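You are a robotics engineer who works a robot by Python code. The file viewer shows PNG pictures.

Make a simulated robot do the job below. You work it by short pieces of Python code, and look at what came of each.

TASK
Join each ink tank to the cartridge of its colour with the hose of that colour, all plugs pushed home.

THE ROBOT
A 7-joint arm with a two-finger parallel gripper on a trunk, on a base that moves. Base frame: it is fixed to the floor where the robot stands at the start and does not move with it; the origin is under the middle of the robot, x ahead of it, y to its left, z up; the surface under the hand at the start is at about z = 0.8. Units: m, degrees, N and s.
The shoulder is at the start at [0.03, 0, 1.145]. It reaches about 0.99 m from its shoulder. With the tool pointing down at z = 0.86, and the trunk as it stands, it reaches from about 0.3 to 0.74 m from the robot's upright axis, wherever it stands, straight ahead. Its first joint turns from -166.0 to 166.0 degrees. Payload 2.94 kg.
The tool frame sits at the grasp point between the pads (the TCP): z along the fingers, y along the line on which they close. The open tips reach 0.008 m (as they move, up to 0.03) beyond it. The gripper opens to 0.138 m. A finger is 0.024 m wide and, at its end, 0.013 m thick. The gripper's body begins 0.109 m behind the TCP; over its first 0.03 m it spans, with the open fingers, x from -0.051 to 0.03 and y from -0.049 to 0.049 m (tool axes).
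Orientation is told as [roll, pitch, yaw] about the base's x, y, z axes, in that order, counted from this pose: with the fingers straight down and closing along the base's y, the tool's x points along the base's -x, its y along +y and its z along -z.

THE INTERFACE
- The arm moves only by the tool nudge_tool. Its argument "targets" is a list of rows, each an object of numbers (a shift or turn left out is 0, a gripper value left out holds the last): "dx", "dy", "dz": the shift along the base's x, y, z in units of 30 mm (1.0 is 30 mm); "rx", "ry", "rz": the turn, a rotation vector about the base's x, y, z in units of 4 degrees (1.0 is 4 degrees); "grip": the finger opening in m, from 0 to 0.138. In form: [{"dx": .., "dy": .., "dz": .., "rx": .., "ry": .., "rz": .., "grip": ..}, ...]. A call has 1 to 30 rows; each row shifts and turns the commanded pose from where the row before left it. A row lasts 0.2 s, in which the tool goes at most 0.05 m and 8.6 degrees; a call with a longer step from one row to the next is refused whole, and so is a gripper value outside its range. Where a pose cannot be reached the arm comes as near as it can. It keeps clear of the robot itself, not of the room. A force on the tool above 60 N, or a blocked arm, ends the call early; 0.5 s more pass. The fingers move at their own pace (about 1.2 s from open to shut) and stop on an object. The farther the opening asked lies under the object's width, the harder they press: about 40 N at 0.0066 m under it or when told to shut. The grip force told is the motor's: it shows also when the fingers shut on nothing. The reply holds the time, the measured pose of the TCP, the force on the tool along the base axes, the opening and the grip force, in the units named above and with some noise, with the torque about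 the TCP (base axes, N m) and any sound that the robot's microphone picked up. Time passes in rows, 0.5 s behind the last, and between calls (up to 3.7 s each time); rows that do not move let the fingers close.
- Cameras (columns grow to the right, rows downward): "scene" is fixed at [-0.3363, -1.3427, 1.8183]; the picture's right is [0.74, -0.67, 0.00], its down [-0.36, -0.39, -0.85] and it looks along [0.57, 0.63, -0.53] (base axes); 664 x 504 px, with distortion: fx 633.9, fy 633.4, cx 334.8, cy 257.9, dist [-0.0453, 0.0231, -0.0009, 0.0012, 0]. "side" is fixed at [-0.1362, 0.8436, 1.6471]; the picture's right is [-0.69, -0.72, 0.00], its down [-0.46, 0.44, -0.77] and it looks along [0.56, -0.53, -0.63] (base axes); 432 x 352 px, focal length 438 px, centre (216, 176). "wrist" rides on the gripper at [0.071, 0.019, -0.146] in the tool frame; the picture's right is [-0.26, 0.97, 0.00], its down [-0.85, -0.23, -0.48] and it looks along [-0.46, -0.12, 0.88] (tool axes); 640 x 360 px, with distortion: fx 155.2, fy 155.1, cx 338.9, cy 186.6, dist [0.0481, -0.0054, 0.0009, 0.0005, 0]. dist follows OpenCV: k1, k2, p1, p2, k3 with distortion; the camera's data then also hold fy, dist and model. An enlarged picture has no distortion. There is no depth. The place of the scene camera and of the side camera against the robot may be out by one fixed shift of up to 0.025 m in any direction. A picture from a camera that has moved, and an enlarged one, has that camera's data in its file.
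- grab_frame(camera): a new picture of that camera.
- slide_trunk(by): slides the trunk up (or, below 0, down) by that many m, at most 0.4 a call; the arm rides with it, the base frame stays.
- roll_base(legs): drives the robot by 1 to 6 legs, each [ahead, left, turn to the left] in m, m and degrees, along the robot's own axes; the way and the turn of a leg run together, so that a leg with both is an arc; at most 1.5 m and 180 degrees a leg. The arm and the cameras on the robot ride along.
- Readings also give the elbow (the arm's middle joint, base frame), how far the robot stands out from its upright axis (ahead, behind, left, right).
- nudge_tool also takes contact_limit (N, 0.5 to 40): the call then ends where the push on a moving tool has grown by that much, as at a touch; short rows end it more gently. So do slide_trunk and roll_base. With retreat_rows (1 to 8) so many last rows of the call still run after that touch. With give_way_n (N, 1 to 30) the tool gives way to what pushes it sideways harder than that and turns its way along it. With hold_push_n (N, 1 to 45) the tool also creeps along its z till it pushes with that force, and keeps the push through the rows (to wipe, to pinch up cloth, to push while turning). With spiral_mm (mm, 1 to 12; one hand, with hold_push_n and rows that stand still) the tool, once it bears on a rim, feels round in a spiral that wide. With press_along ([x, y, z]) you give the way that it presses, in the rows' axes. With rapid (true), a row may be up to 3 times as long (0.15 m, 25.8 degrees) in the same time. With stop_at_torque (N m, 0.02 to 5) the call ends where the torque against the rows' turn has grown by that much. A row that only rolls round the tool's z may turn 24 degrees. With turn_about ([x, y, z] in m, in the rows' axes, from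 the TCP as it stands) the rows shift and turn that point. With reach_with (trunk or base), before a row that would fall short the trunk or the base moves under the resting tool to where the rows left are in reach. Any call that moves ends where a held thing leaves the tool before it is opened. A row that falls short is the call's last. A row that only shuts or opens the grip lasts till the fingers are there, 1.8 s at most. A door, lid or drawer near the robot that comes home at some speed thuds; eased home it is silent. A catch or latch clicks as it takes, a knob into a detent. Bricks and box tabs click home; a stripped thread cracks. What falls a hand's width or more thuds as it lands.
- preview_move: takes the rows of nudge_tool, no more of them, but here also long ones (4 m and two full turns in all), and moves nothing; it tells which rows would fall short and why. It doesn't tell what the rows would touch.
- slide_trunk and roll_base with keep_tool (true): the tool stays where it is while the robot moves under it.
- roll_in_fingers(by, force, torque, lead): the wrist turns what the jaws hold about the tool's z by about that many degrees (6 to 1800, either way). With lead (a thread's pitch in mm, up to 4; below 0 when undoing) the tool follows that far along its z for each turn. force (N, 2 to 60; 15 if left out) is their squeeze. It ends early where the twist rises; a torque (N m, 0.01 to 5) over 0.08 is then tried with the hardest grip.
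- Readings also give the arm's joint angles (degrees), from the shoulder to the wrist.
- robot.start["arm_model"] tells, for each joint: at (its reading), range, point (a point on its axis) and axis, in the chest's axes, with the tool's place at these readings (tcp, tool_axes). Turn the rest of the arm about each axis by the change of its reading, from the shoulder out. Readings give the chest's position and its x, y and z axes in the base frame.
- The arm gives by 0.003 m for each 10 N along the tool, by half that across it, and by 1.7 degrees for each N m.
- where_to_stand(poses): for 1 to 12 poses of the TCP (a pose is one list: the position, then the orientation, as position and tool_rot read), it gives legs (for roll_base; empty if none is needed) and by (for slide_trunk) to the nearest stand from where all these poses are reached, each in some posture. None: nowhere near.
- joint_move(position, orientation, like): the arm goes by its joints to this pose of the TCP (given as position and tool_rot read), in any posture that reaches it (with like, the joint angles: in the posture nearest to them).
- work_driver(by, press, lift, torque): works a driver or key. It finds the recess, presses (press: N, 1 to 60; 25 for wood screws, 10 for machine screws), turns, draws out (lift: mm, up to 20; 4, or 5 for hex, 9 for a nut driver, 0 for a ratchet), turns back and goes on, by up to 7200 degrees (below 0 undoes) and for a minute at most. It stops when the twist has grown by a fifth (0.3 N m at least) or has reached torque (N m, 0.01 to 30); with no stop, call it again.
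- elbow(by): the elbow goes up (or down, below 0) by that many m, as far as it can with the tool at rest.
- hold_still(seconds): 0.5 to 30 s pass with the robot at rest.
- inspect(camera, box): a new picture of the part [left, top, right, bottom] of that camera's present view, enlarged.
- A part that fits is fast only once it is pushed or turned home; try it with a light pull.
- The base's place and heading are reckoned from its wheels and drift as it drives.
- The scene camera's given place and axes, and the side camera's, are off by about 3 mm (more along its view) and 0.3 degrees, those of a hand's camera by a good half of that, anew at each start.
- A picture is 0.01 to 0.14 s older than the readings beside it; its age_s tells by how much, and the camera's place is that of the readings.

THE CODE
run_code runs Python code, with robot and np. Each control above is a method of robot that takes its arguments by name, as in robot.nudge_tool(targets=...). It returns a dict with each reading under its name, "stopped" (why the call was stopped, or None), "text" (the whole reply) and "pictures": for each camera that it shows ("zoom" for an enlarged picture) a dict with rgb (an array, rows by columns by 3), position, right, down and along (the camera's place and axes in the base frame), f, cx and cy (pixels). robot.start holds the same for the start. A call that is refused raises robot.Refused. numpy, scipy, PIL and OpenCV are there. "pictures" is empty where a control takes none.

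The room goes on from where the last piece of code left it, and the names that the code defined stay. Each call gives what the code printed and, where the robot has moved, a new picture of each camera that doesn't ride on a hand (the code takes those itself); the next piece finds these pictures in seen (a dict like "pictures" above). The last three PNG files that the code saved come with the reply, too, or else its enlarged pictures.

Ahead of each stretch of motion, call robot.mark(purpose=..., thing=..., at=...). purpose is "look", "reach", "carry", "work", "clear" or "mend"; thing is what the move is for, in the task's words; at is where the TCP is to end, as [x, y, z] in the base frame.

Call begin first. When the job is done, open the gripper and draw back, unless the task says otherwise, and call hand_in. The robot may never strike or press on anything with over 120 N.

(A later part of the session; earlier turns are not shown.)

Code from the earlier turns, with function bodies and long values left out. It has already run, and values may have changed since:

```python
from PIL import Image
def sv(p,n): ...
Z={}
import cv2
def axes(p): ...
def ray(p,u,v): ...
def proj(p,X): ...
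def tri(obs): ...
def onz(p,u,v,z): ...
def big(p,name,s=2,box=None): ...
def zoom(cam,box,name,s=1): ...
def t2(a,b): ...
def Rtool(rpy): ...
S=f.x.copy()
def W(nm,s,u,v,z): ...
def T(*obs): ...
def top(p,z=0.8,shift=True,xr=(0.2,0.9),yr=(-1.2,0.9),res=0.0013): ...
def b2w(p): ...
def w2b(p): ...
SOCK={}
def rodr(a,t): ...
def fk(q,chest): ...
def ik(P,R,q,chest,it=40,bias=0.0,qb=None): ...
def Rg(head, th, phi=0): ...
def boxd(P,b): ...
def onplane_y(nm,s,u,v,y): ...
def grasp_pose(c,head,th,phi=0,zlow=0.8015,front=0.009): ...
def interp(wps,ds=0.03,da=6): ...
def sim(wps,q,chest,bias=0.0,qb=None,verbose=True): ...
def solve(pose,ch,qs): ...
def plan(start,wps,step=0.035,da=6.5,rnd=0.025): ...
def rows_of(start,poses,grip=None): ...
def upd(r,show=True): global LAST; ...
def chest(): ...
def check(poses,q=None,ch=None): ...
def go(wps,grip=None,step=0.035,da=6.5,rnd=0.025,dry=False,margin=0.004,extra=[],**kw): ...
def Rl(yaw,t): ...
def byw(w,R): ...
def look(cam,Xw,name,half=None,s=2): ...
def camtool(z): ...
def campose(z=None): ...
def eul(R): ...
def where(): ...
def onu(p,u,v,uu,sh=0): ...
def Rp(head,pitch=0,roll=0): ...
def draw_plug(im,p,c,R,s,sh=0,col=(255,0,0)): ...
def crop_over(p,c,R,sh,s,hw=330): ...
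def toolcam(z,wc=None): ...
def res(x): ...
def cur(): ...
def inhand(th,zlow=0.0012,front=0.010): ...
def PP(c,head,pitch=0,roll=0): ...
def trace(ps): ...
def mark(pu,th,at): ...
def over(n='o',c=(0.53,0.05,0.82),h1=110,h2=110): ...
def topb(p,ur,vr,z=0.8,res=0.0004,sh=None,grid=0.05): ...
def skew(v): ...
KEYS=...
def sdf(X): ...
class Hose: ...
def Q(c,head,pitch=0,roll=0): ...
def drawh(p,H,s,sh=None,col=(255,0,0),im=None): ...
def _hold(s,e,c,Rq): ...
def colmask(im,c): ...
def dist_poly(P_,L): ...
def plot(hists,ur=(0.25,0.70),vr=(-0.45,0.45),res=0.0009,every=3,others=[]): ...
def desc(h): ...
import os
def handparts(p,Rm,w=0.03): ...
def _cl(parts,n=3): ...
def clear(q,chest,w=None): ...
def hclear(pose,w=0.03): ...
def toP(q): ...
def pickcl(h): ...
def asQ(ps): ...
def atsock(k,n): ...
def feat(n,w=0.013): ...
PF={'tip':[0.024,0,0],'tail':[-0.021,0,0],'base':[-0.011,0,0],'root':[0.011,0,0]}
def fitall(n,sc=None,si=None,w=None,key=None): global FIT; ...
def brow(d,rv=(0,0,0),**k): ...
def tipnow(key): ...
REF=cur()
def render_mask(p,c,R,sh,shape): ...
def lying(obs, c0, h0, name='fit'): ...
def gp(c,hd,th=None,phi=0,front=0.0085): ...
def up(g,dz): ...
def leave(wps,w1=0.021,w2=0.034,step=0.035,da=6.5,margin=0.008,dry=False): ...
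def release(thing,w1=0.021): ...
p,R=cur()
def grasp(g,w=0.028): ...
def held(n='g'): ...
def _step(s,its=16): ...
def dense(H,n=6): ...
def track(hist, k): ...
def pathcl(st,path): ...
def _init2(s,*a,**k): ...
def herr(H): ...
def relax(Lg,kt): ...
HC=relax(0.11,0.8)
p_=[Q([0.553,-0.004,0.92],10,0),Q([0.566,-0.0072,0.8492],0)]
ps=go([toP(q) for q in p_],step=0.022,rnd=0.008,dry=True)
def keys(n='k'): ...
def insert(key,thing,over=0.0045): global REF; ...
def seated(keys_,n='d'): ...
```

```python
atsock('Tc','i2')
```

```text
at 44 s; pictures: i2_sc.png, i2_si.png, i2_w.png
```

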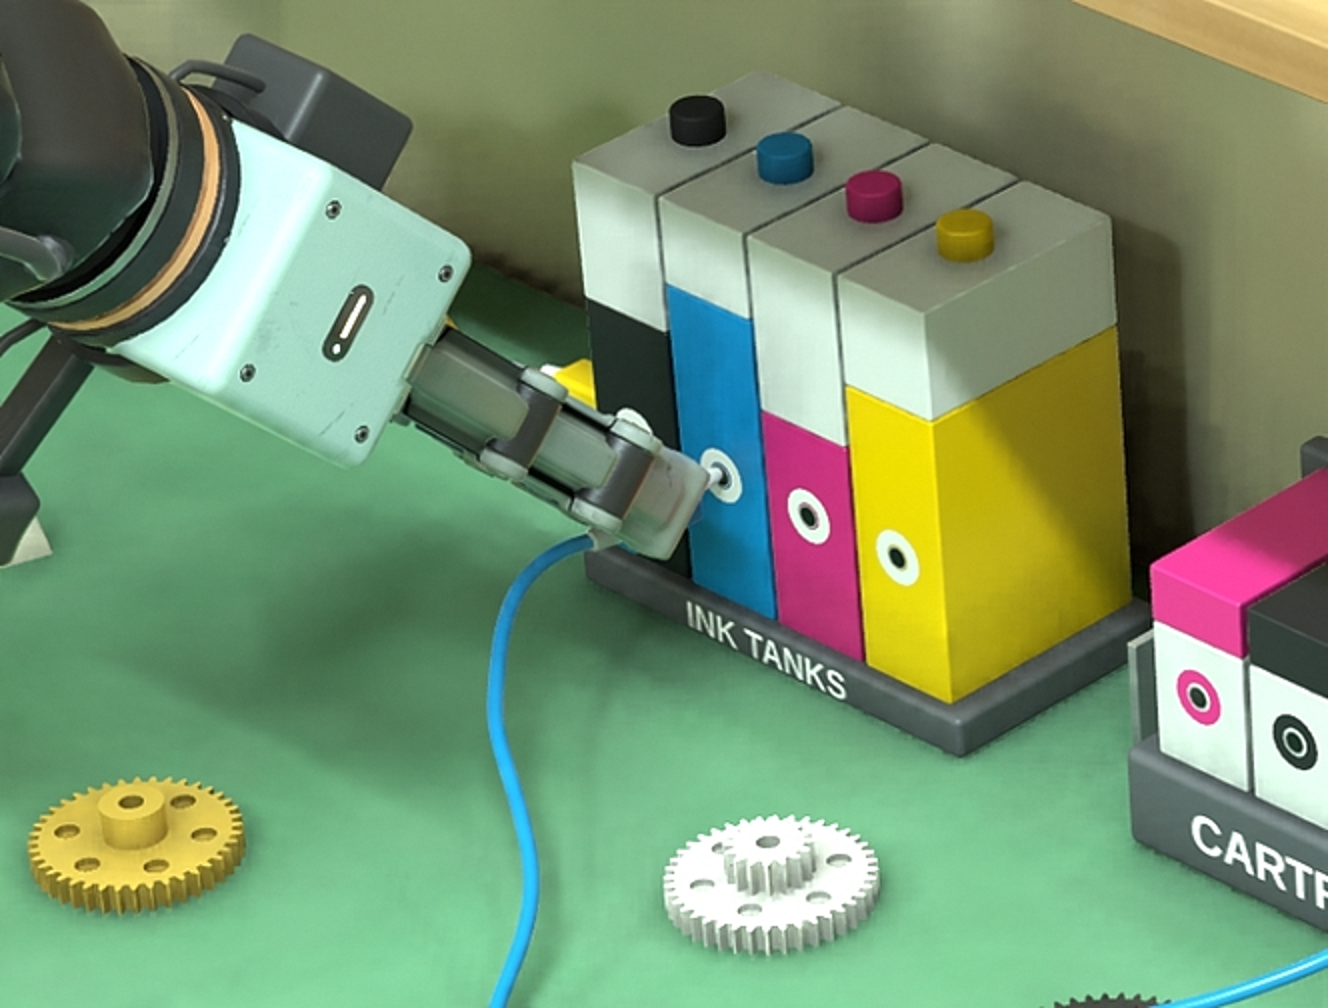

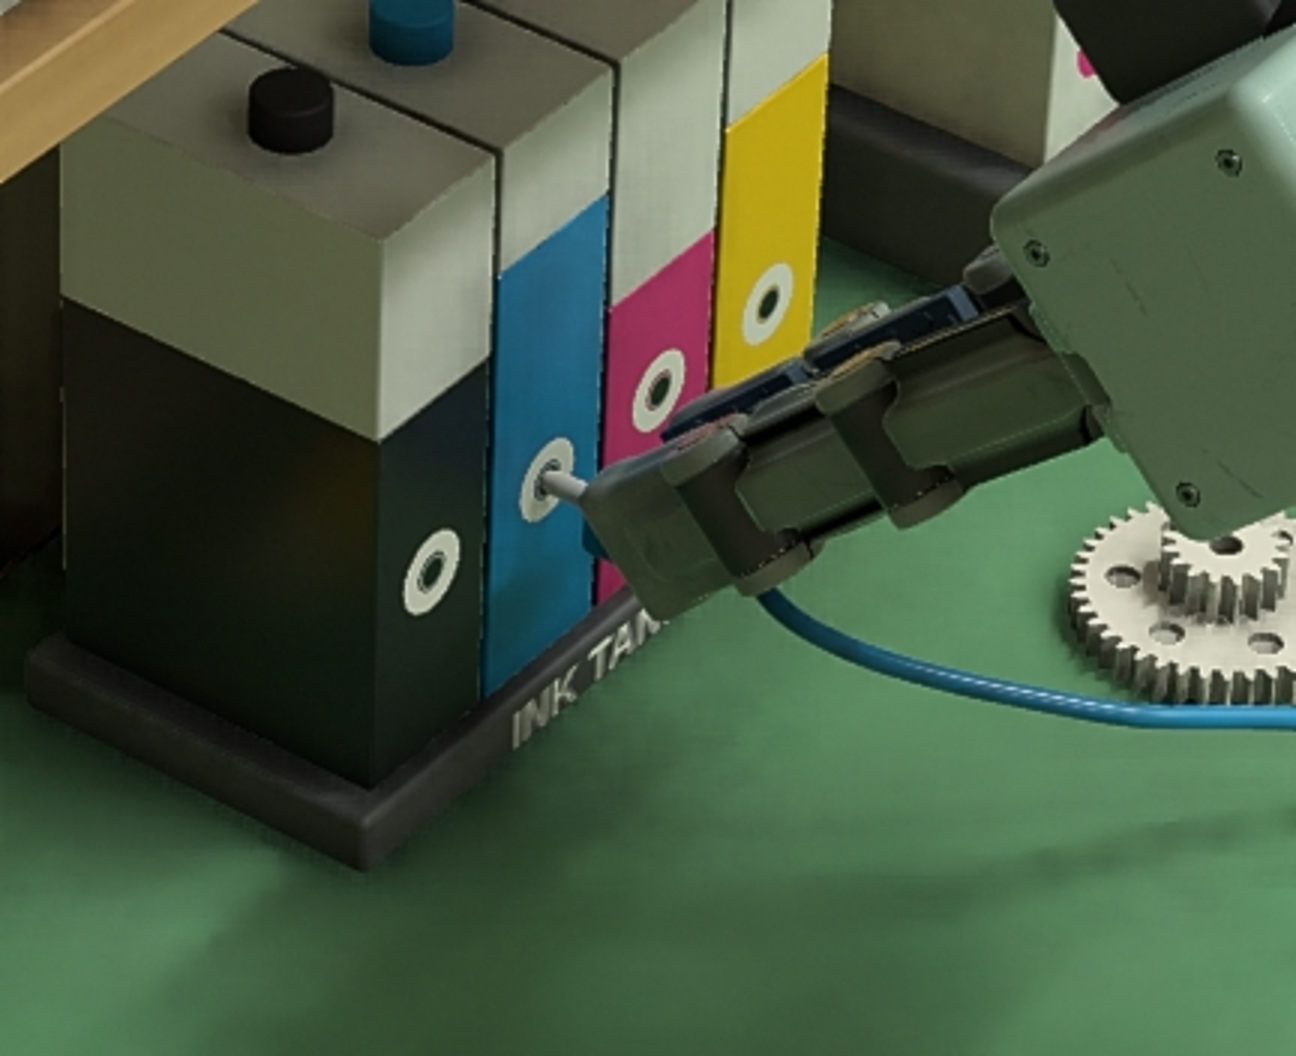

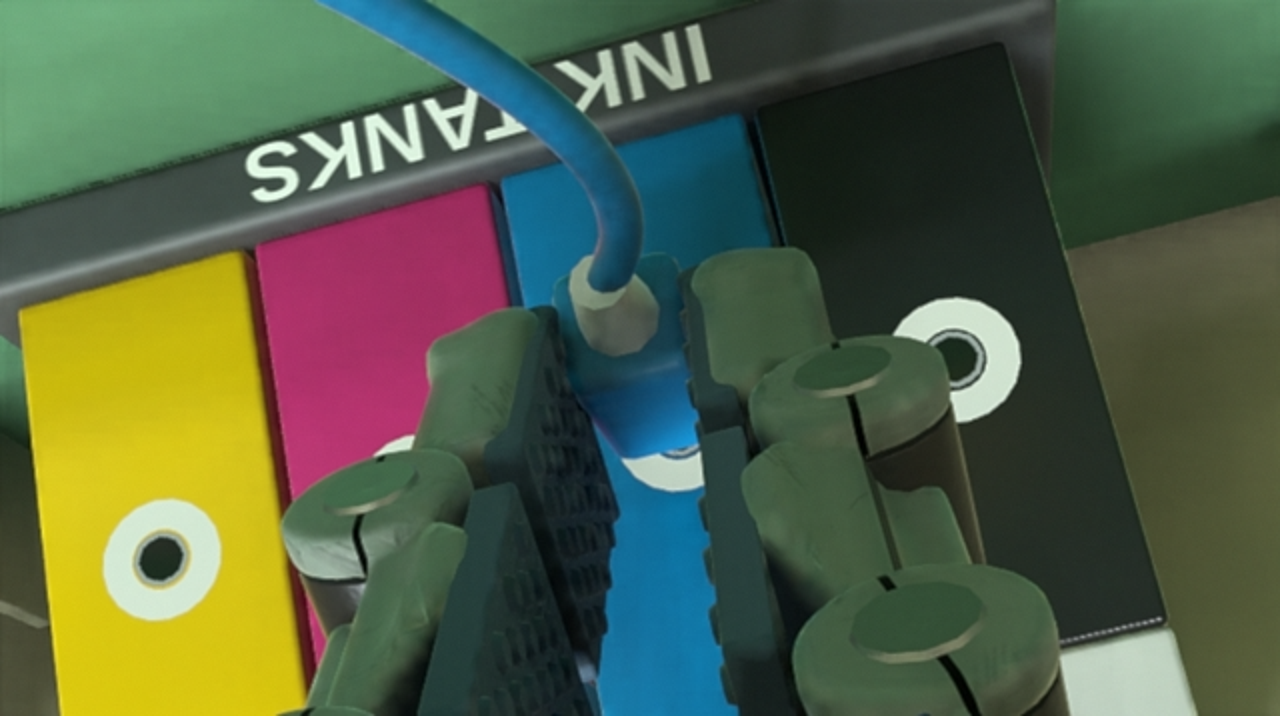

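```python
fitall('i2',sc={'Ru1':(333,209),'Ru2':(446,273),'Rd1':(247,372),'Rd2':(362,433)},si={'Lu2':(1036,253),'Ld2':(1188,494),'Lu1':(1229,163),'tip':(541,478)},w={'Tk':(955,359),'Ty':(162,559),'tail':(596,281),'topfront':(668,450),'botrear':(650,253)},key='Tc')
def closeup(n,key,s=14,hw=330):
    o=[]
    for c in ('sc','si'):
        z=Z[n+'_'+c]; u,v=proj(z,b2w(SOCK[key])+S); M=np.array([[s,0,hw-(u-0.5)*s],[0,s,hw-(v-0.5)*s]]); im=cv2.warpAffine(z['rgb'],M,(2*hw,2*hw),flags=cv2.INTER_CUBIC)
        f=lambda d:tuple(int(x) for x in (proj(z,b2w(SOCK[key]+d)+S)-[u,v])*s+hw)
        cv2.line(im,f([0,0,0]),f([-0.015,0,0]),(255,0,0),1); cv2.line(im,f([0,0,0]),f([0,0.002,0]),(0,255,0),1); cv2.line(im,f([0,0,0]),f([0,0,0.002]),(255,255,0),1); o.append(im)
    Image.fromarray(np.hstack(o)).save('close.png')
closeup('i2','Tc')
```

```text
offset [-0.0002 -0.0011 -0.0003] [-0.01 -0.   -0.05] inhand [ 0.0001  0.0001 -0.0001] [-0.2  0.1  0.8] 
res [-0.3 -0.1 -0.2  0.1 -0.   0.3 -0.1  0.3 -0.  -0.2 -0.3 -0.1  0.  -0.6  0.4 -1.   0.4  1.  -0.9 -0.1  0.3 -0.6  1.5 -1.4] 
tip [ 0.598  -0.0081  0.8496] head,pitch,roll [ 0.56 -0.16  0.11]
socket - tip (mm) [-0.86  0.   -0.18]
at 44 s; pictures: fit.png, close.png
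```

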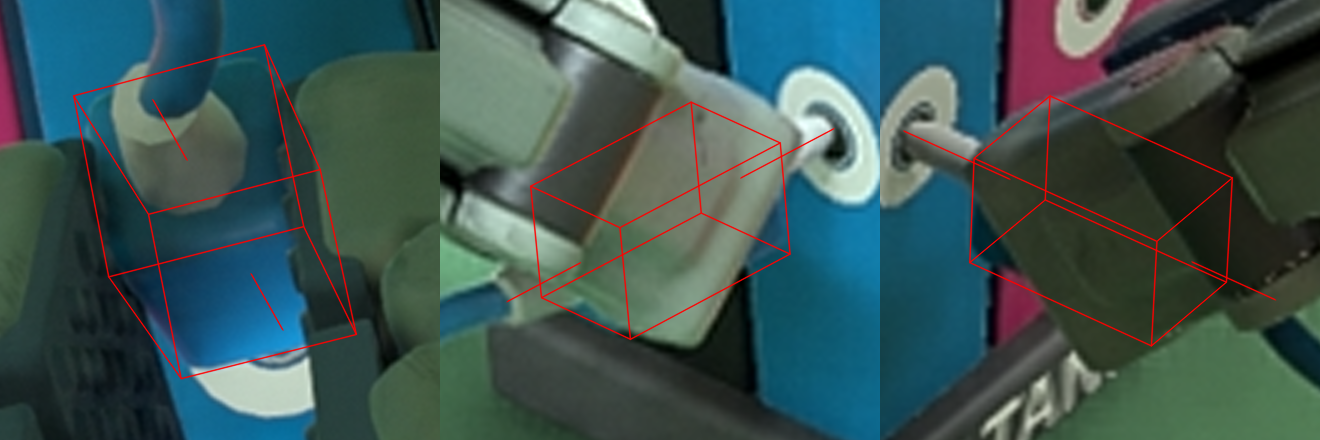

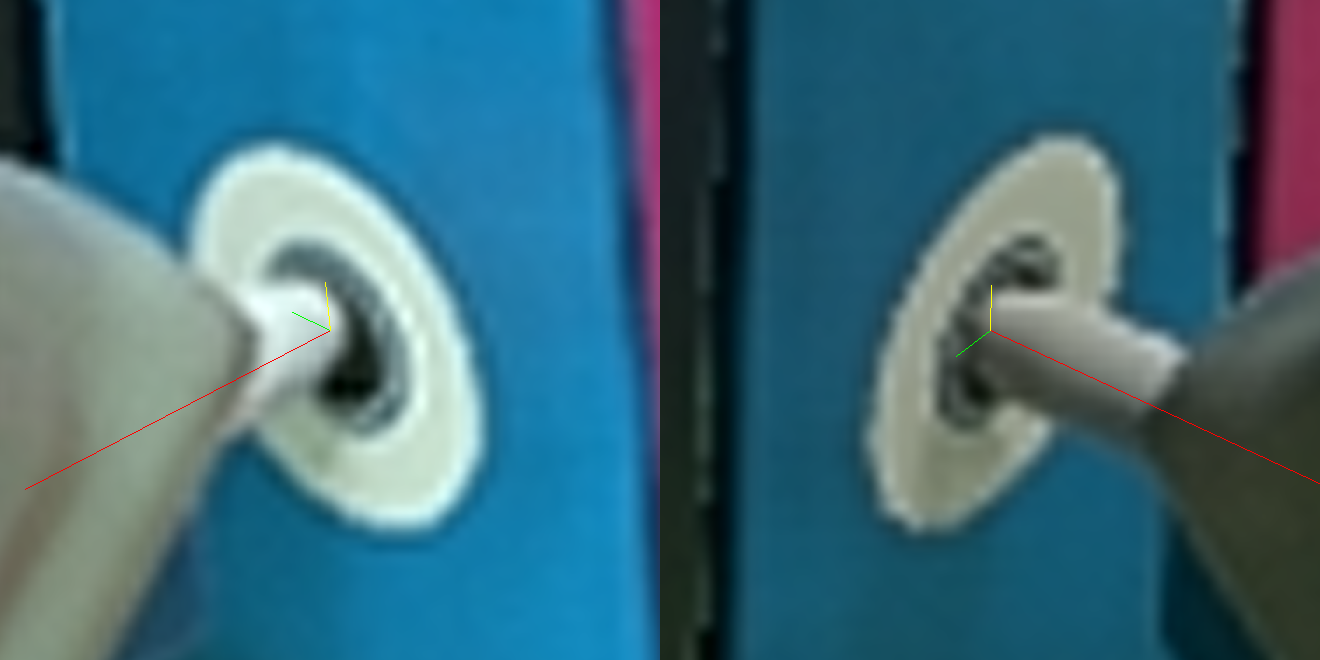

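```python
def press(key,depth=0.006,over=0.0045):
    r=upd(robot.nudge_tool(targets=[brow([(0.013-depth+over)/5,0,-0.00006])]*5+[brow([0,0,0])]*2,contact_limit=32)); tipnow(key)
    if r['stopped'] or 'snap' not in str(r.get('heard')): return False
    F=w2b(r['mean force']); back=np.clip((2.5-F[0])/2500,0.001,0.007)
    r=upd(robot.nudge_tool(targets=[brow([-back/2,0,0.00015])]*2+[brow([0,0,0])]*2)); tipnow(key)
    return True
REF=cur()
r=upd(robot.nudge_tool(targets=[brow([-0.0007,-0.0002,-0.0011])]+[brow([0.002,0,0])]*3,contact_limit=7)); tipnow('Tc')
if not r['stopped'] and w2b(r['force'])[0]>-4: print(press('Tc'))
atsock('Tc','i2'); os.remove('i2_si.png'); keys(); os.remove('k_sc.png')
```

```text
stop None | t 45.0 uvz [ 0.5566 -0.0085  0.874 ] head,phi,-th [  0.1   0.3 -45.7] F [-4.6  0.4 -0.9] w 0.0132 gf 39.5 
   q [61.7, 7.9, 54.8, 114.0, 20.2, 18.5, -34.2] chest [-0.0527, 0.1123, 0.8461] [(0.033, 'knuckle', 'tanks'), (0.079, 'body', 'shelf'), (0.084, 'neck', 'shelf')]
   joints allow a turn about the tool's z of : [220.0, -210.0]
tip - socket (mm) [ 4.  -0.8 -0.7] torque [-0.01  0.11  0.02]
at 45 s; pictures: scene, side, i2_sc.png, i2_w.png, c.png
```

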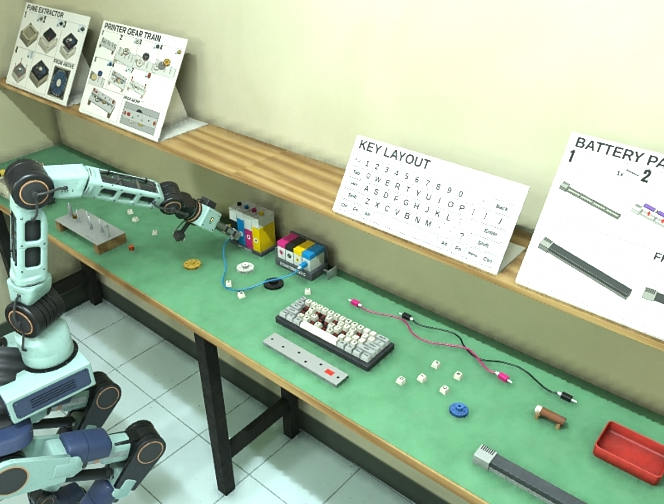

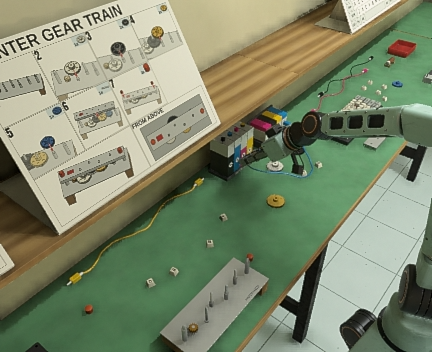

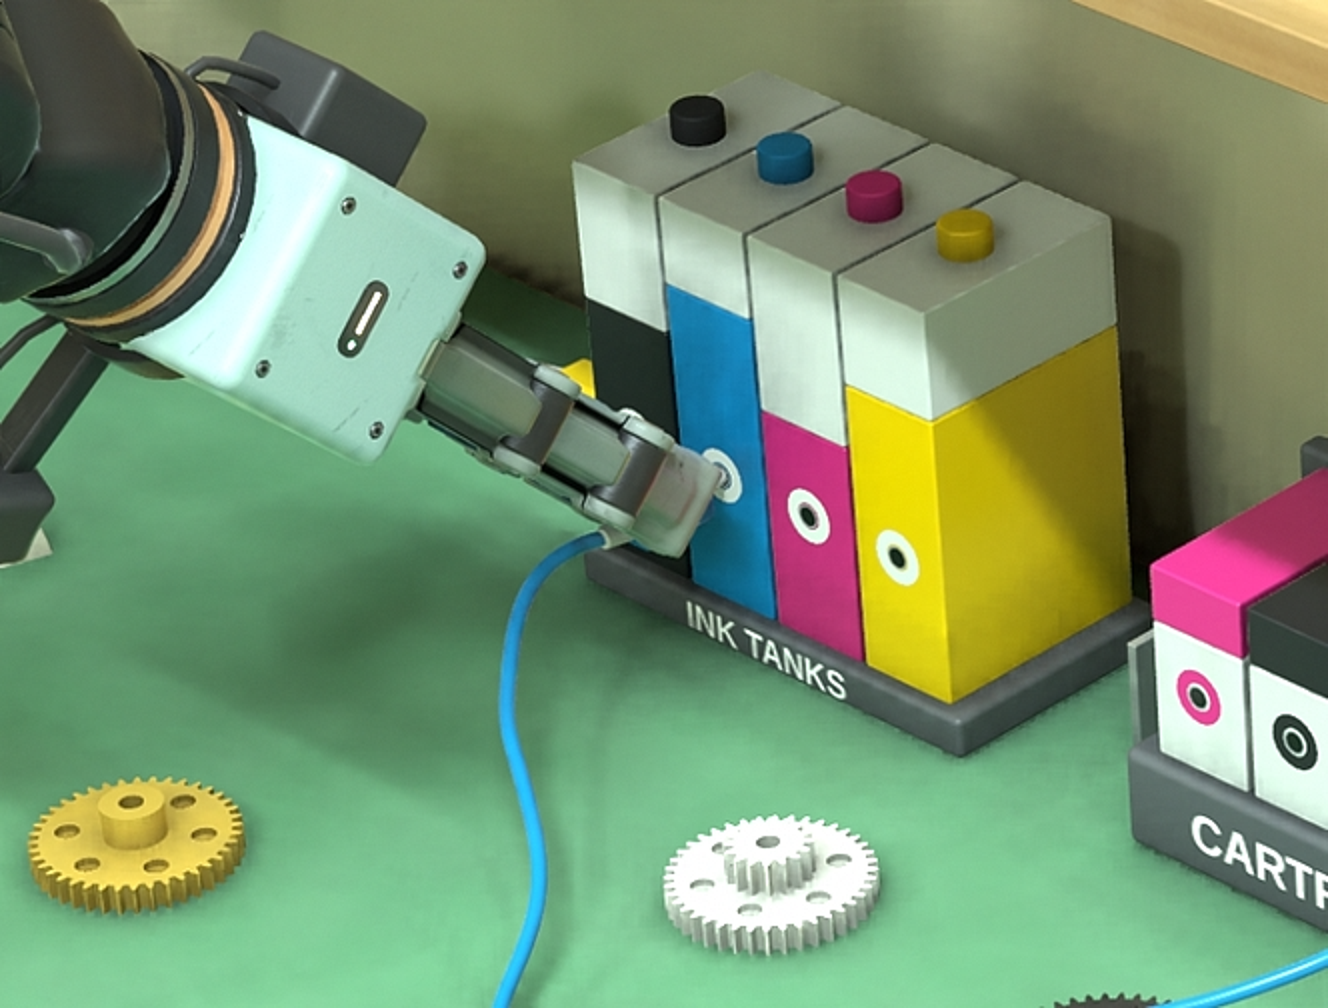

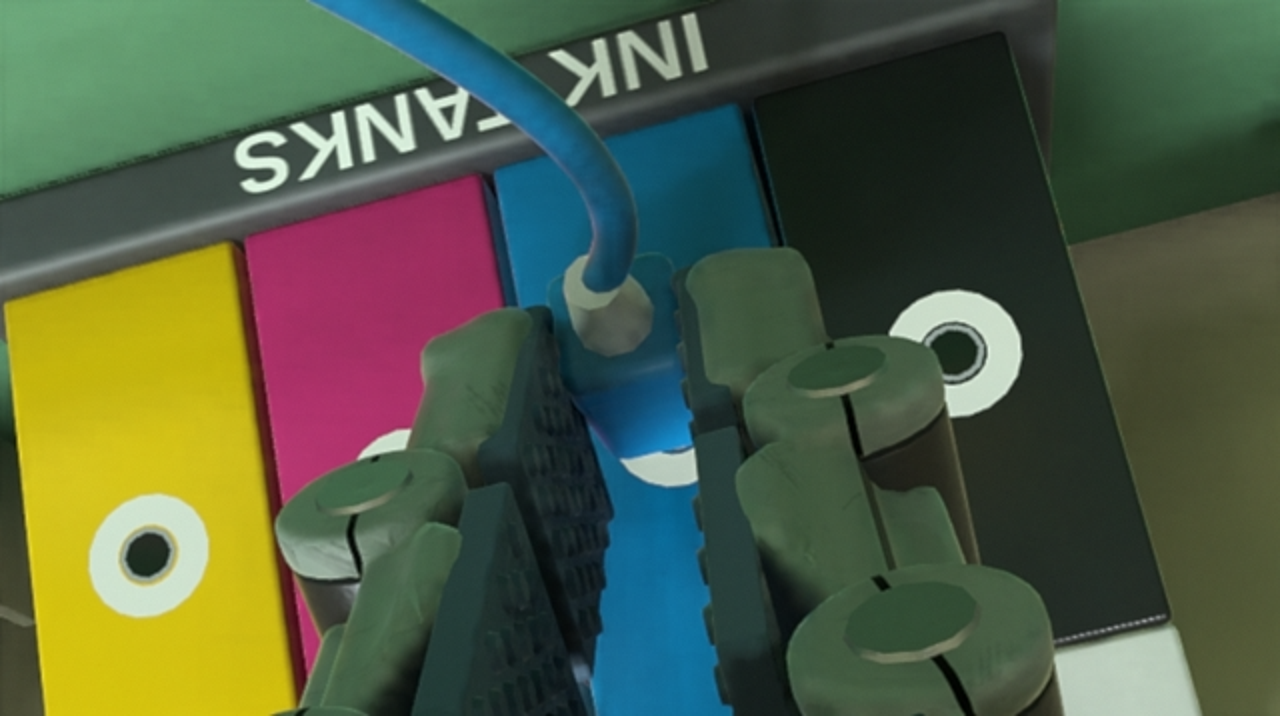

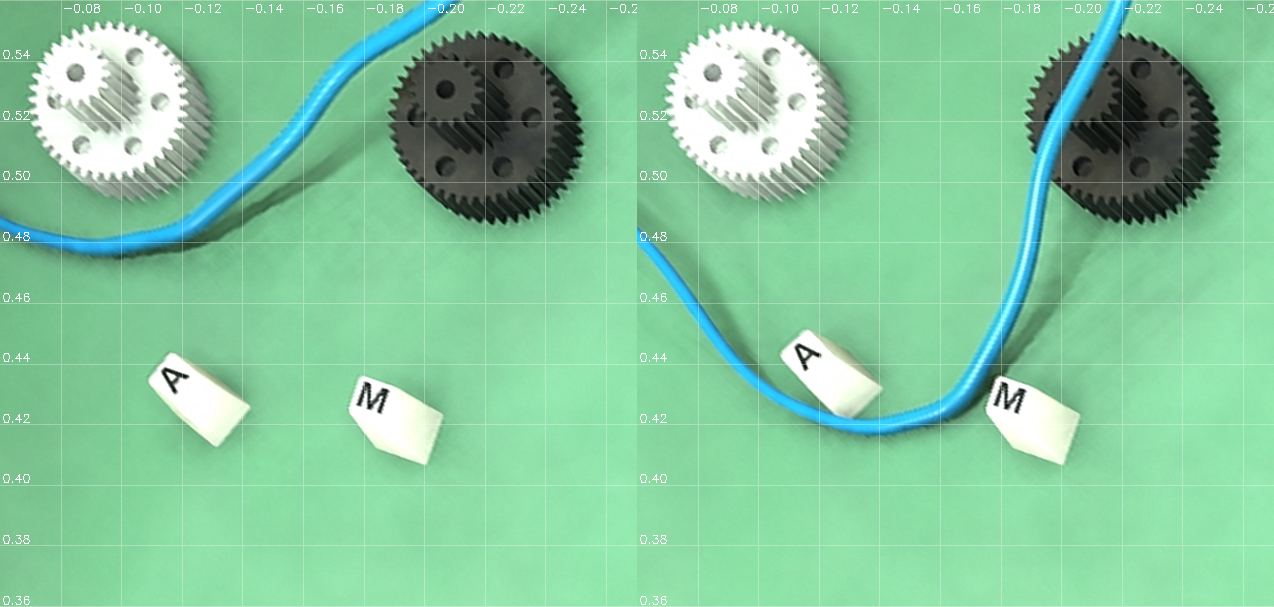

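```python
print(press('Tc',0.006,0.005))
atsock('Tc','i2'); os.remove('i2_si.png'); os.remove('i2_sc.png'); keys(); os.remove('k_sc.png')
```

```text
stop None | t 46.5 uvz [ 0.5637 -0.0071  0.8741] head,phi,-th [ -0.1   0.4 -45.4] F [-16.8  -1.3   3.1] w 0.0132 gf 39.8 
   q [56.5, 9.3, 50.7, 112.1, 15.0, 18.8, -28.8] chest [-0.0518, 0.1145, 0.8459] [(0.022, 'knuckle', 'tanks'), (0.075, 'neck', 'shelf'), (0.076, 'body', 'shelf')]
   mean force : [-16.16, -3.15, 2.65]
   joints allow a turn about the tool's z of : [220.0, -210.0]
   heard : snap
tip - socket (mm) [13.   0.3 -1.2] torque [-0.02  0.15 -0.05]
stop None | t 47.4 uvz [ 0.5636 -0.0071  0.8739] head,phi,-th [ -0.    0.3 -45.6] F [-0.3 -1.8 -2.9] w 0.0132 gf 39.8 
   q [57.8, 9.0, 51.9, 112.7, 16.4, 18.4, -30.3] chest [-0.0519, 0.1132, 0.8454] [(0.024, 'knuckle', 'tanks'), (0.078, 'body', 'shelf'), (0.078, 'neck', 'shelf')]
   mean force : [-1.36, -1.39, -2.16]
   joints allow a turn about the tool's z of : [220.0, -210.0]
tip - socket (mm) [12.2  0.6 -1.5] torque [ 0.01  0.14 -0.03]
True
at 47 s; pictures: scene, side, i2_w.png, c.png
```

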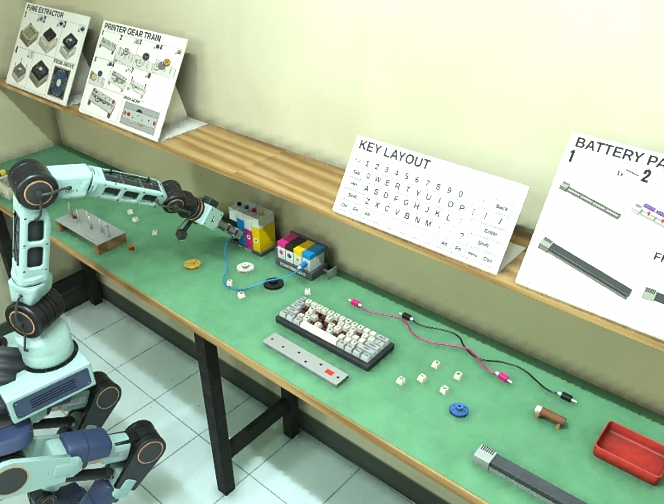

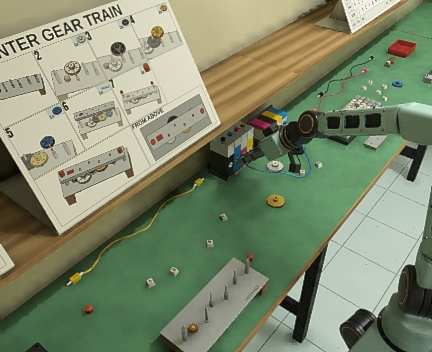

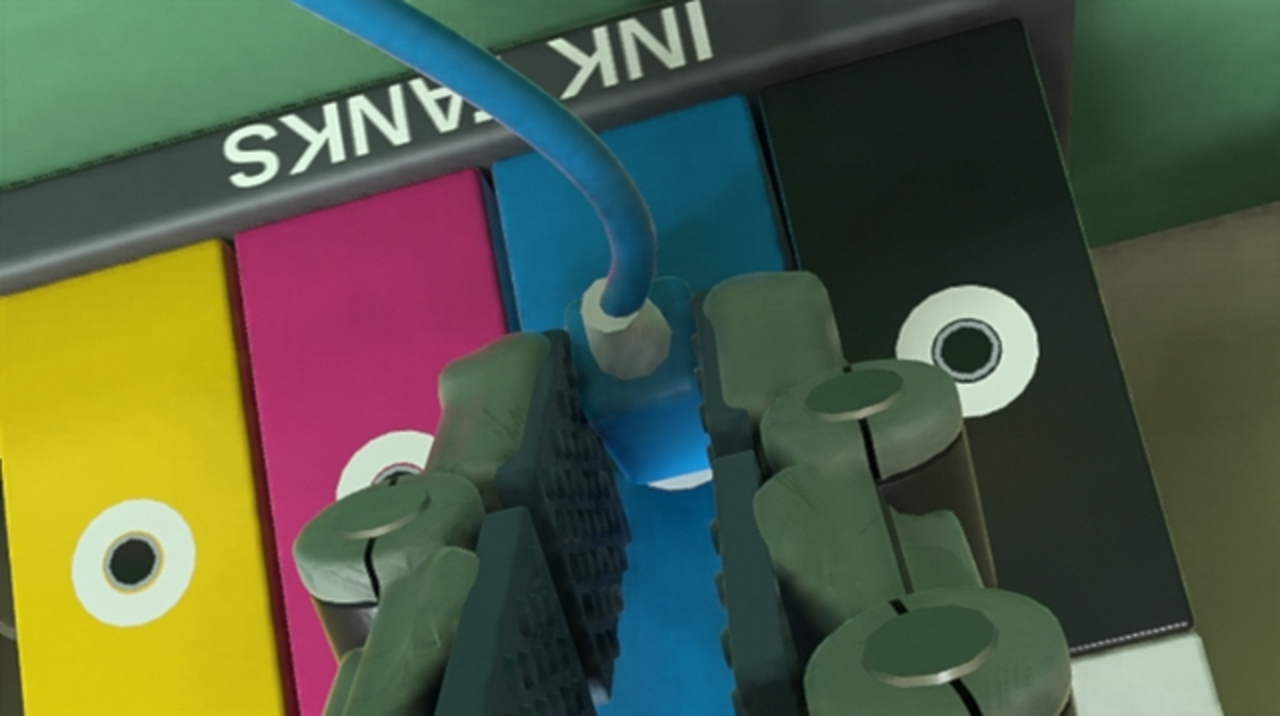

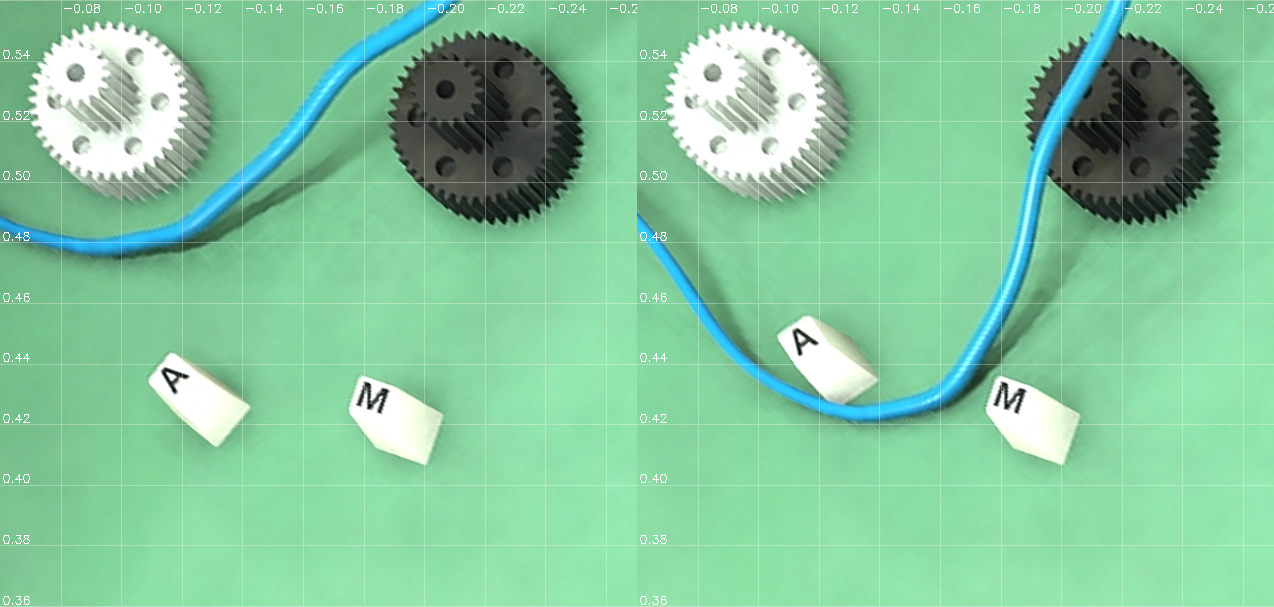

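```python
r=upd(robot.nudge_tool(targets=[brow([-0.0016,0,-0.0003])]+[brow([0,0,0])]*2)); tipnow('Tc')
release('cyan hose plug in the cyan ink tank'); seated(['Tc','Cc'])
HC.run('B',[Q([0.5862,-0.0081,0.8494],0)]); KEYS['A']=(0.4375,-0.1275)
cy=np.array([0.6538,0.1054,0.8067]); OFF=np.array([0,-0.0009,0.0001])
for th in (46,50):
    gy=gp(cy-[0.0075,0,0],-85,th,2.5)
    wps=[(b2w([0.52,0.03,0.905]),Rg(-25,48)),(b2w([0.53,0.125,0.865]),Rg(-62,55,5)),(b2w([0.60,0.135,0.848]),Rg(-78,55,5)),up(gy,0.018)]
    ps=go(wps,dry=True,step=0.03,rnd=0.015); print(hclear(gy,0.034))
trace(ps)
```

```text
stop None | t 48.1 uvz [ 0.5635 -0.0071  0.8737] head,phi,-th [ -0.2   0.3 -45.9] F [ 3.7 -1.2 -3.1] w 0.0132 gf 39.5 
   q [58.4, 8.9, 52.4, 112.9, 17.2, 18.0, -31.1] chest [-0.0516, 0.1133, 0.8454] [(0.023, 'knuckle', 'tanks'), (0.077, 'body', 'shelf'), (0.079, 'neck', 'shelf')]
   mean force : [3.61, -0.63, -3.78]
   joints allow a turn about the tool's z of : [220.0, -210.0]
tip - socket (mm) [12.5  0.  -0.4] torque [-0.01  0.08 -0.09]
stop None | t 50.8 uvz [ 0.5491 -0.0064  0.8975] head,phi,-th [ -0.1   0.3 -45.9] F [-0.3  0.5  0.1] w 0.0209 gf 0.1 
   q [64.8, 3.7, 56.1, 112.9, 25.9, 22.9, -37.7] chest [-0.0521, 0.1133, 0.8454] [(0.039, 'knuckle', 'tanks'), (0.059, 'body', 'shelf'), (0.072, 'neck', 'shelf')]
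   joints allow a turn about the tool's z of : [210.0, -210.0]
model: n 16 q end [132 -69 100  43  23  89  80] err 0.0000 [(0.011, ('body', 'wall')), (0.016, ('knuckle', 'wall')), (0.024, ('fore', 'shelf')), (0.041, ('knuckle', 'tanks'))]
preview: every row is in reach
[(0.009, 'knuckle', 'wall'), (0.011, 'body', 'wall')]
model: n 16 q end [131 -71  99  44  21  88  81] err 0.0000 [(0.011, ('body', 'wall')), (0.016, ('knuckle', 'wall')), (0.026, ('cam', 'wall')), (0.04, ('upper', 'train'))]
preview: every row is in reach
[(0.009, 'knuckle', 'wall'), (0.011, 'body', 'wall')]
[ 0.568 -0.003  0.874] wr [0.35  0.006 1.087] [ 64   2  56 114  25  22 -33] [(0.041, 'knuckle', 'tanks'), (0.059, 'body', 'shelf')]
[0.562 0.002 0.876] wr [0.344 0.03  1.087] [ 63  -1  56 116  18  19 -21] [(0.044, 'knuckle', 'tanks'), (0.06, 'body', 'shelf')]
[0.555 0.008 0.878] wr [0.339 0.061 1.087] [ 65  -5  61 118   7  18  -2] [(0.049, 'knuckle', 'tanks'), (0.061, 'body', 'shelf')]
[0.548 0.015 0.879] wr [0.337 0.091 1.087] [ 71 -10  68 119   0  18  13] [(0.053, 'knuckle', 'tanks'), (0.061, 'body', 'shelf')]
[0.542 0.023 0.879] wr [0.339 0.122 1.084] [ 76 -17  74 119   0  19  23] [(0.057, 'knuckle', 'tanks'), (0.062, 'body', 'shelf')]
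[0.542 0.035 0.874] wr [0.345 0.155 1.074] [ 81 -24  80 119   2  21  30] [(0.059, 'knuckle', 'tanks'), (0.066, 'body', 'shelf')]
[0.543 0.048 0.869] wr [0.355 0.189 1.063] [ 84 -32  83 117   5  23  37] [(0.063, 'knuckle', 'tanks'), (0.071, 'body', 'shelf')]
[0.543 0.062 0.863] wr [0.367 0.222 1.052] [ 86 -40  85 115   9  27  44] [(0.069, 'knuckle', 'tanks'), (0.075, 'cam', 'train')]
[0.544 0.075 0.857] wr [0.38  0.254 1.042] [ 88 -47  86 112  11  33  51] [(0.054, 'cam', 'train'), (0.078, 'knuckle', 'tanks')]
[0.544 0.088 0.851] wr [0.395 0.285 1.031] [ 89 -53  87 108  13  39  57] [(0.044, 'cam', 'train'), (0.076, 'fore', 'shelf')]
[0.548 0.1   0.845] wr [0.418 0.311 1.022] [ 92 -58  88 102  15  46  63] [(0.053, 'cam', 'train'), (0.067, 'fore', 'shelf')]
[0.567 0.105 0.838] wr [0.458 0.33  1.014] [ 98 -63  90  93  16  54  68] [(0.053, 'fore', 'shelf'), (0.053, 'wrist', 'shelf')]
[0.591 0.108 0.832] wr [0.507 0.342 1.008] [106 -67  93  81  17  63  73] [(0.054, 'fore', 'shelf'), (0.054, 'wrist', 'shelf')]
[0.616 0.108 0.827] wr [0.557 0.346 1.009] [116 -69  95  67  19  73  77] [(0.05, 'knuckle', 'wall'), (0.053, 'fore', 'shelf')]
[0.636 0.106 0.826] wr [0.597 0.34  1.018] [125 -70  97  53  20  83  80] [(0.026, 'body', 'wall'), (0.027, 'knuckle', 'wall')]
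[0.646 0.105 0.825] wr [0.617 0.336 1.023] [131 -71  99  44  21  88  81] [(0.011, 'body', 'wall'), (0.016, 'knuckle', 'wall')]
at 51 s; pictures: scene, side, d_seat.png
```

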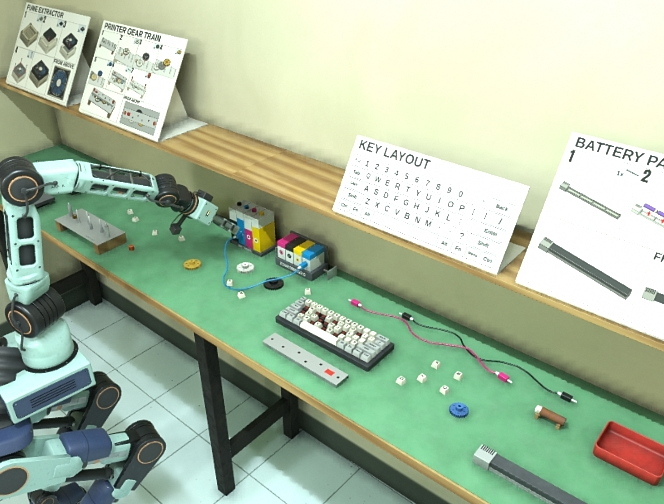

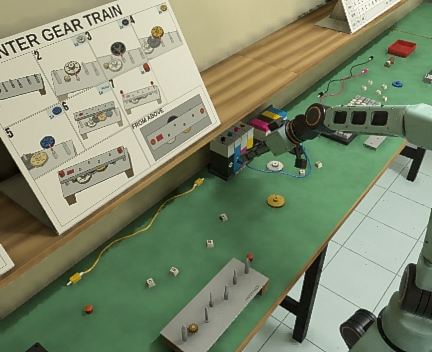

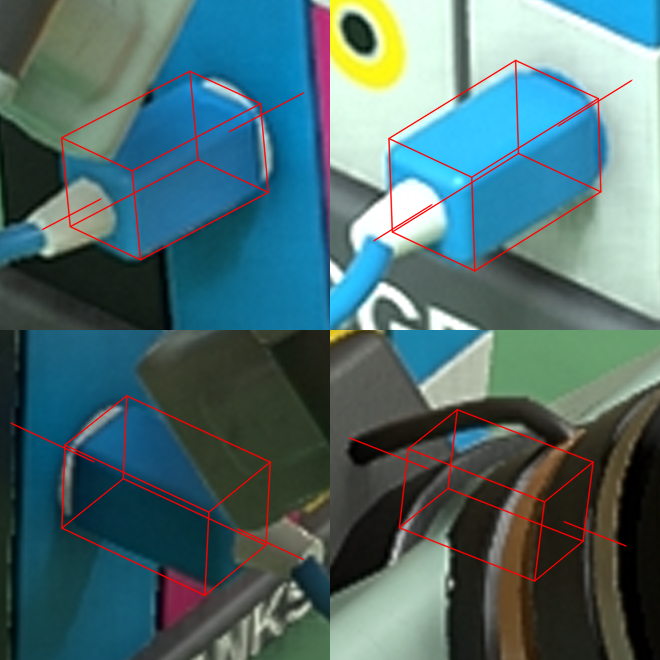

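```python
mark('reach','yellow hose, near plug',gy[0])
r=go(wps[:2],grip=0.034,step=0.03,rnd=0.015,margin=0.012); print(w2b(r['elbow']))
for th in (46,48,50):
    gy=gp(cy-[0.0075,0,0],-85,th,2.5)
    ps=go([wps[2],up(gy,0.018),gy],dry=True,step=0.03,rnd=0.005)
```

```text
model: n 12 q end [ 91 -59  88 103  15  46  64] err 0.0000 [(0.041, ('knuckle', 'tanks')), (0.044, ('cam', 'train')), (0.059, ('body', 'shelf')), (0.07, ('fore', 'shelf'))]
preview: every row is in reach
stop stopped in row 6: the arm was blocked (arm near the robot's body); the commanded pose is now the measured one | t 54.7 uvz [0.5275 0.0191 0.9011] head,phi,-th [-17.3  -0.5 -47.5] F [-1.  -0.5 -0.1] w 0.034 gf 0.1 
   q [-15.0, -3.3, -12.4, 119.1, -29.4, 19.6, 35.2] chest [-0.0521, 0.1134, 0.845] [(0.052, 'knuckle', 'tanks'), (0.065, 'body', 'shelf'), (0.085, 'neck', 'shelf')]
   joints allow a turn about the tool's z of : [140.0, -210.0]
   stops so far : 1
   stopped in row 6 : the arm was blocked (arm near the robot's body); the commanded pose is now the measured one
[0.0052 0.1087 1.2071]
model: n 14 q end [-26  52   1  46 -46  92 107] err 0.0000 [(0.009, ('knuckle', 'wall')), (0.011, ('body', 'wall')), (0.011, ('fore', 'shelf')), (0.025, ('fore', 'card1'))]
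preview: every row is in reach
model: n 14 q end [-27  53   0  46 -47  92 108] err 0.0000 [(0.009, ('knuckle', 'wall')), (0.011, ('body', 'wall')), (0.015, ('fore', 'shelf')), (0.026, ('cam', 'wall'))]
preview: every row is in reach
model: n 14 q end [-28  54  -1  46 -48  93 109] err 0.0000 [(0.009, ('knuckle', 'wall')), (0.011, ('body', 'wall')), (0.019, ('fore', 'shelf')), (0.026, ('cam', 'wall'))]
preview: every row is in reach
at 55 s; pictures: scene, side
```

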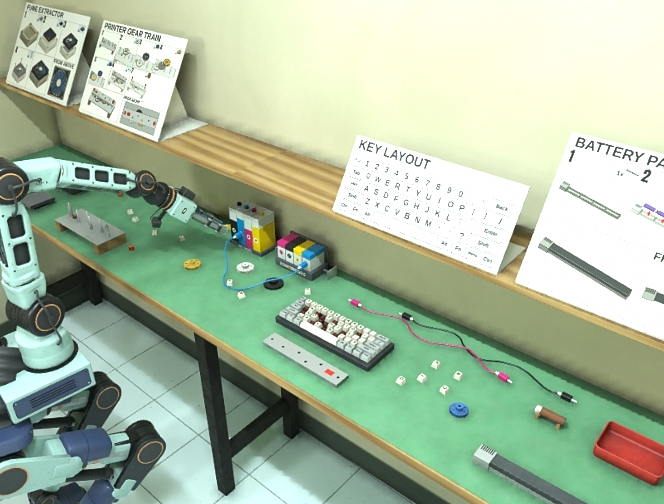

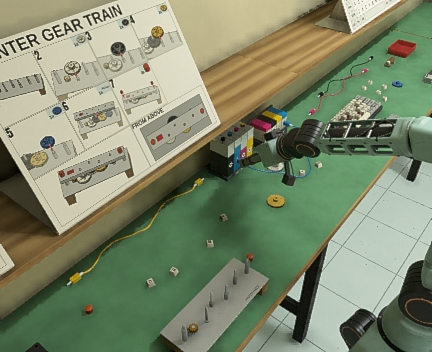

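```python
THY=50; gy=gp(cy-[0.0075,0,0],-85,THY,2.5)
wps=[(b2w([0.548,0.055,0.892]),Rg(-36,50)),(b2w([0.555,0.125,0.862]),Rg(-64,56,5)),(b2w([0.605,0.135,0.846]),Rg(-78,56,5)),up(gy,0.018)]
r=go(wps,step=0.03,rnd=0.012,margin=0.009); print(w2b(r['elbow']))
look('wrist',b2w(cy),'h_w'); p,R=cur(); look('scene',b2w(cy+[0,0.05,0.05]),'h_sc')
Image.fromarray(crop_over(toolcam(Z['h_w']),(b2w(cy-OFF)-p)@R,R.T@Rp(-90),0,3,220)).save('fit.png')
```

```text
model: n 13 q end [-27  53   1  44 -49  95 107] err 0.0000 [(0.009, ('knuckle', 'wall')), (0.011, ('body', 'wall')), (0.02, ('fore', 'shelf')), (0.041, ('knuckle', 'tanks'))]
preview: every row is in reach
Traceback (most recent call last):
  File "code59", line 3, in <module>
    r=go(wps,step=0.03,rnd=0.012,margin=0.009); print(w2b(r['elbow']))
  File "code12", line 58, in go
    assert c>margin and len(rows)<=30,'not run'
           ^^^^^^^^^^^^^^^^^^^^^^^^^^
AssertionError: not run
at 55 s; pictures: scene, side
```

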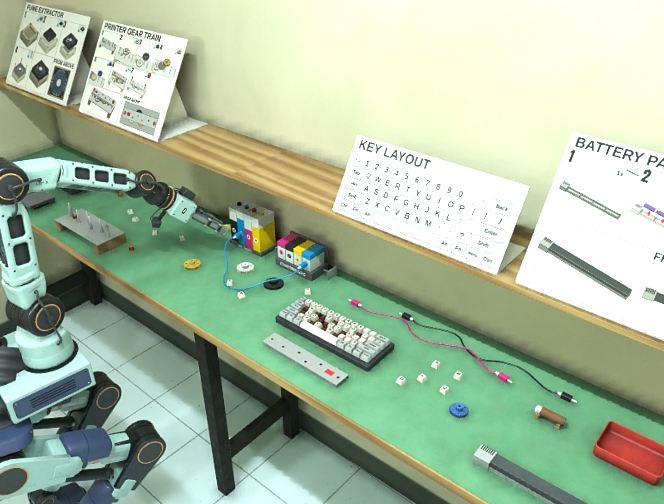

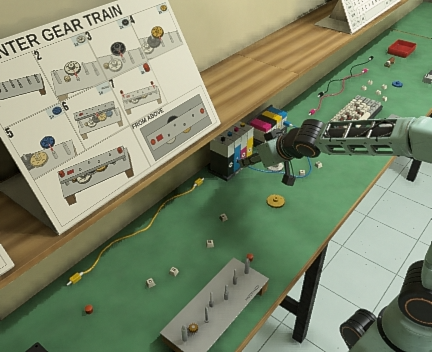

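```python
r=go(wps,step=0.03,rnd=0.012,margin=0.007); print(w2b(r['elbow']))
look('wrist',b2w(cy),'h_w'); p,R=cur(); look('scene',b2w(cy+[0,0.05,0.05]),'h_sc')
Image.fromarray(crop_over(toolcam(Z['h_w']),(b2w(cy-OFF)-p)@R,R.T@Rp(-90),0,3,220)).save('fit.png')
```

```text
model: n 13 q end [-27  53   1  44 -49  95 107] err 0.0000 [(0.009, ('knuckle', 'wall')), (0.011, ('body', 'wall')), (0.02, ('fore', 'shelf')), (0.041, ('knuckle', 'tanks'))]
preview: every row is in reach
stop None | t 57.8 uvz [0.6408 0.1288 0.8475] head,phi,-th [-85.2   2.4 -50.1] F [-0.5  0.7 -0.4] w 0.034 gf 0.0 
   q [-27.7, 53.1, -0.6, 44.4, -48.2, 94.7, 107.0] chest [-0.0521, 0.1133, 0.845] [(0.012, 'knuckle', 'wall'), (0.013, 'body', 'wall'), (0.022, 'fore', 'shelf')]
   joints allow a turn about the tool's z of : [70.0, -280.0]
   stops so far : 1
[0.2842 0.22   1.0316]
at 58 s; pictures: scene, side, h_w.png, h_sc.png, fit.png
```

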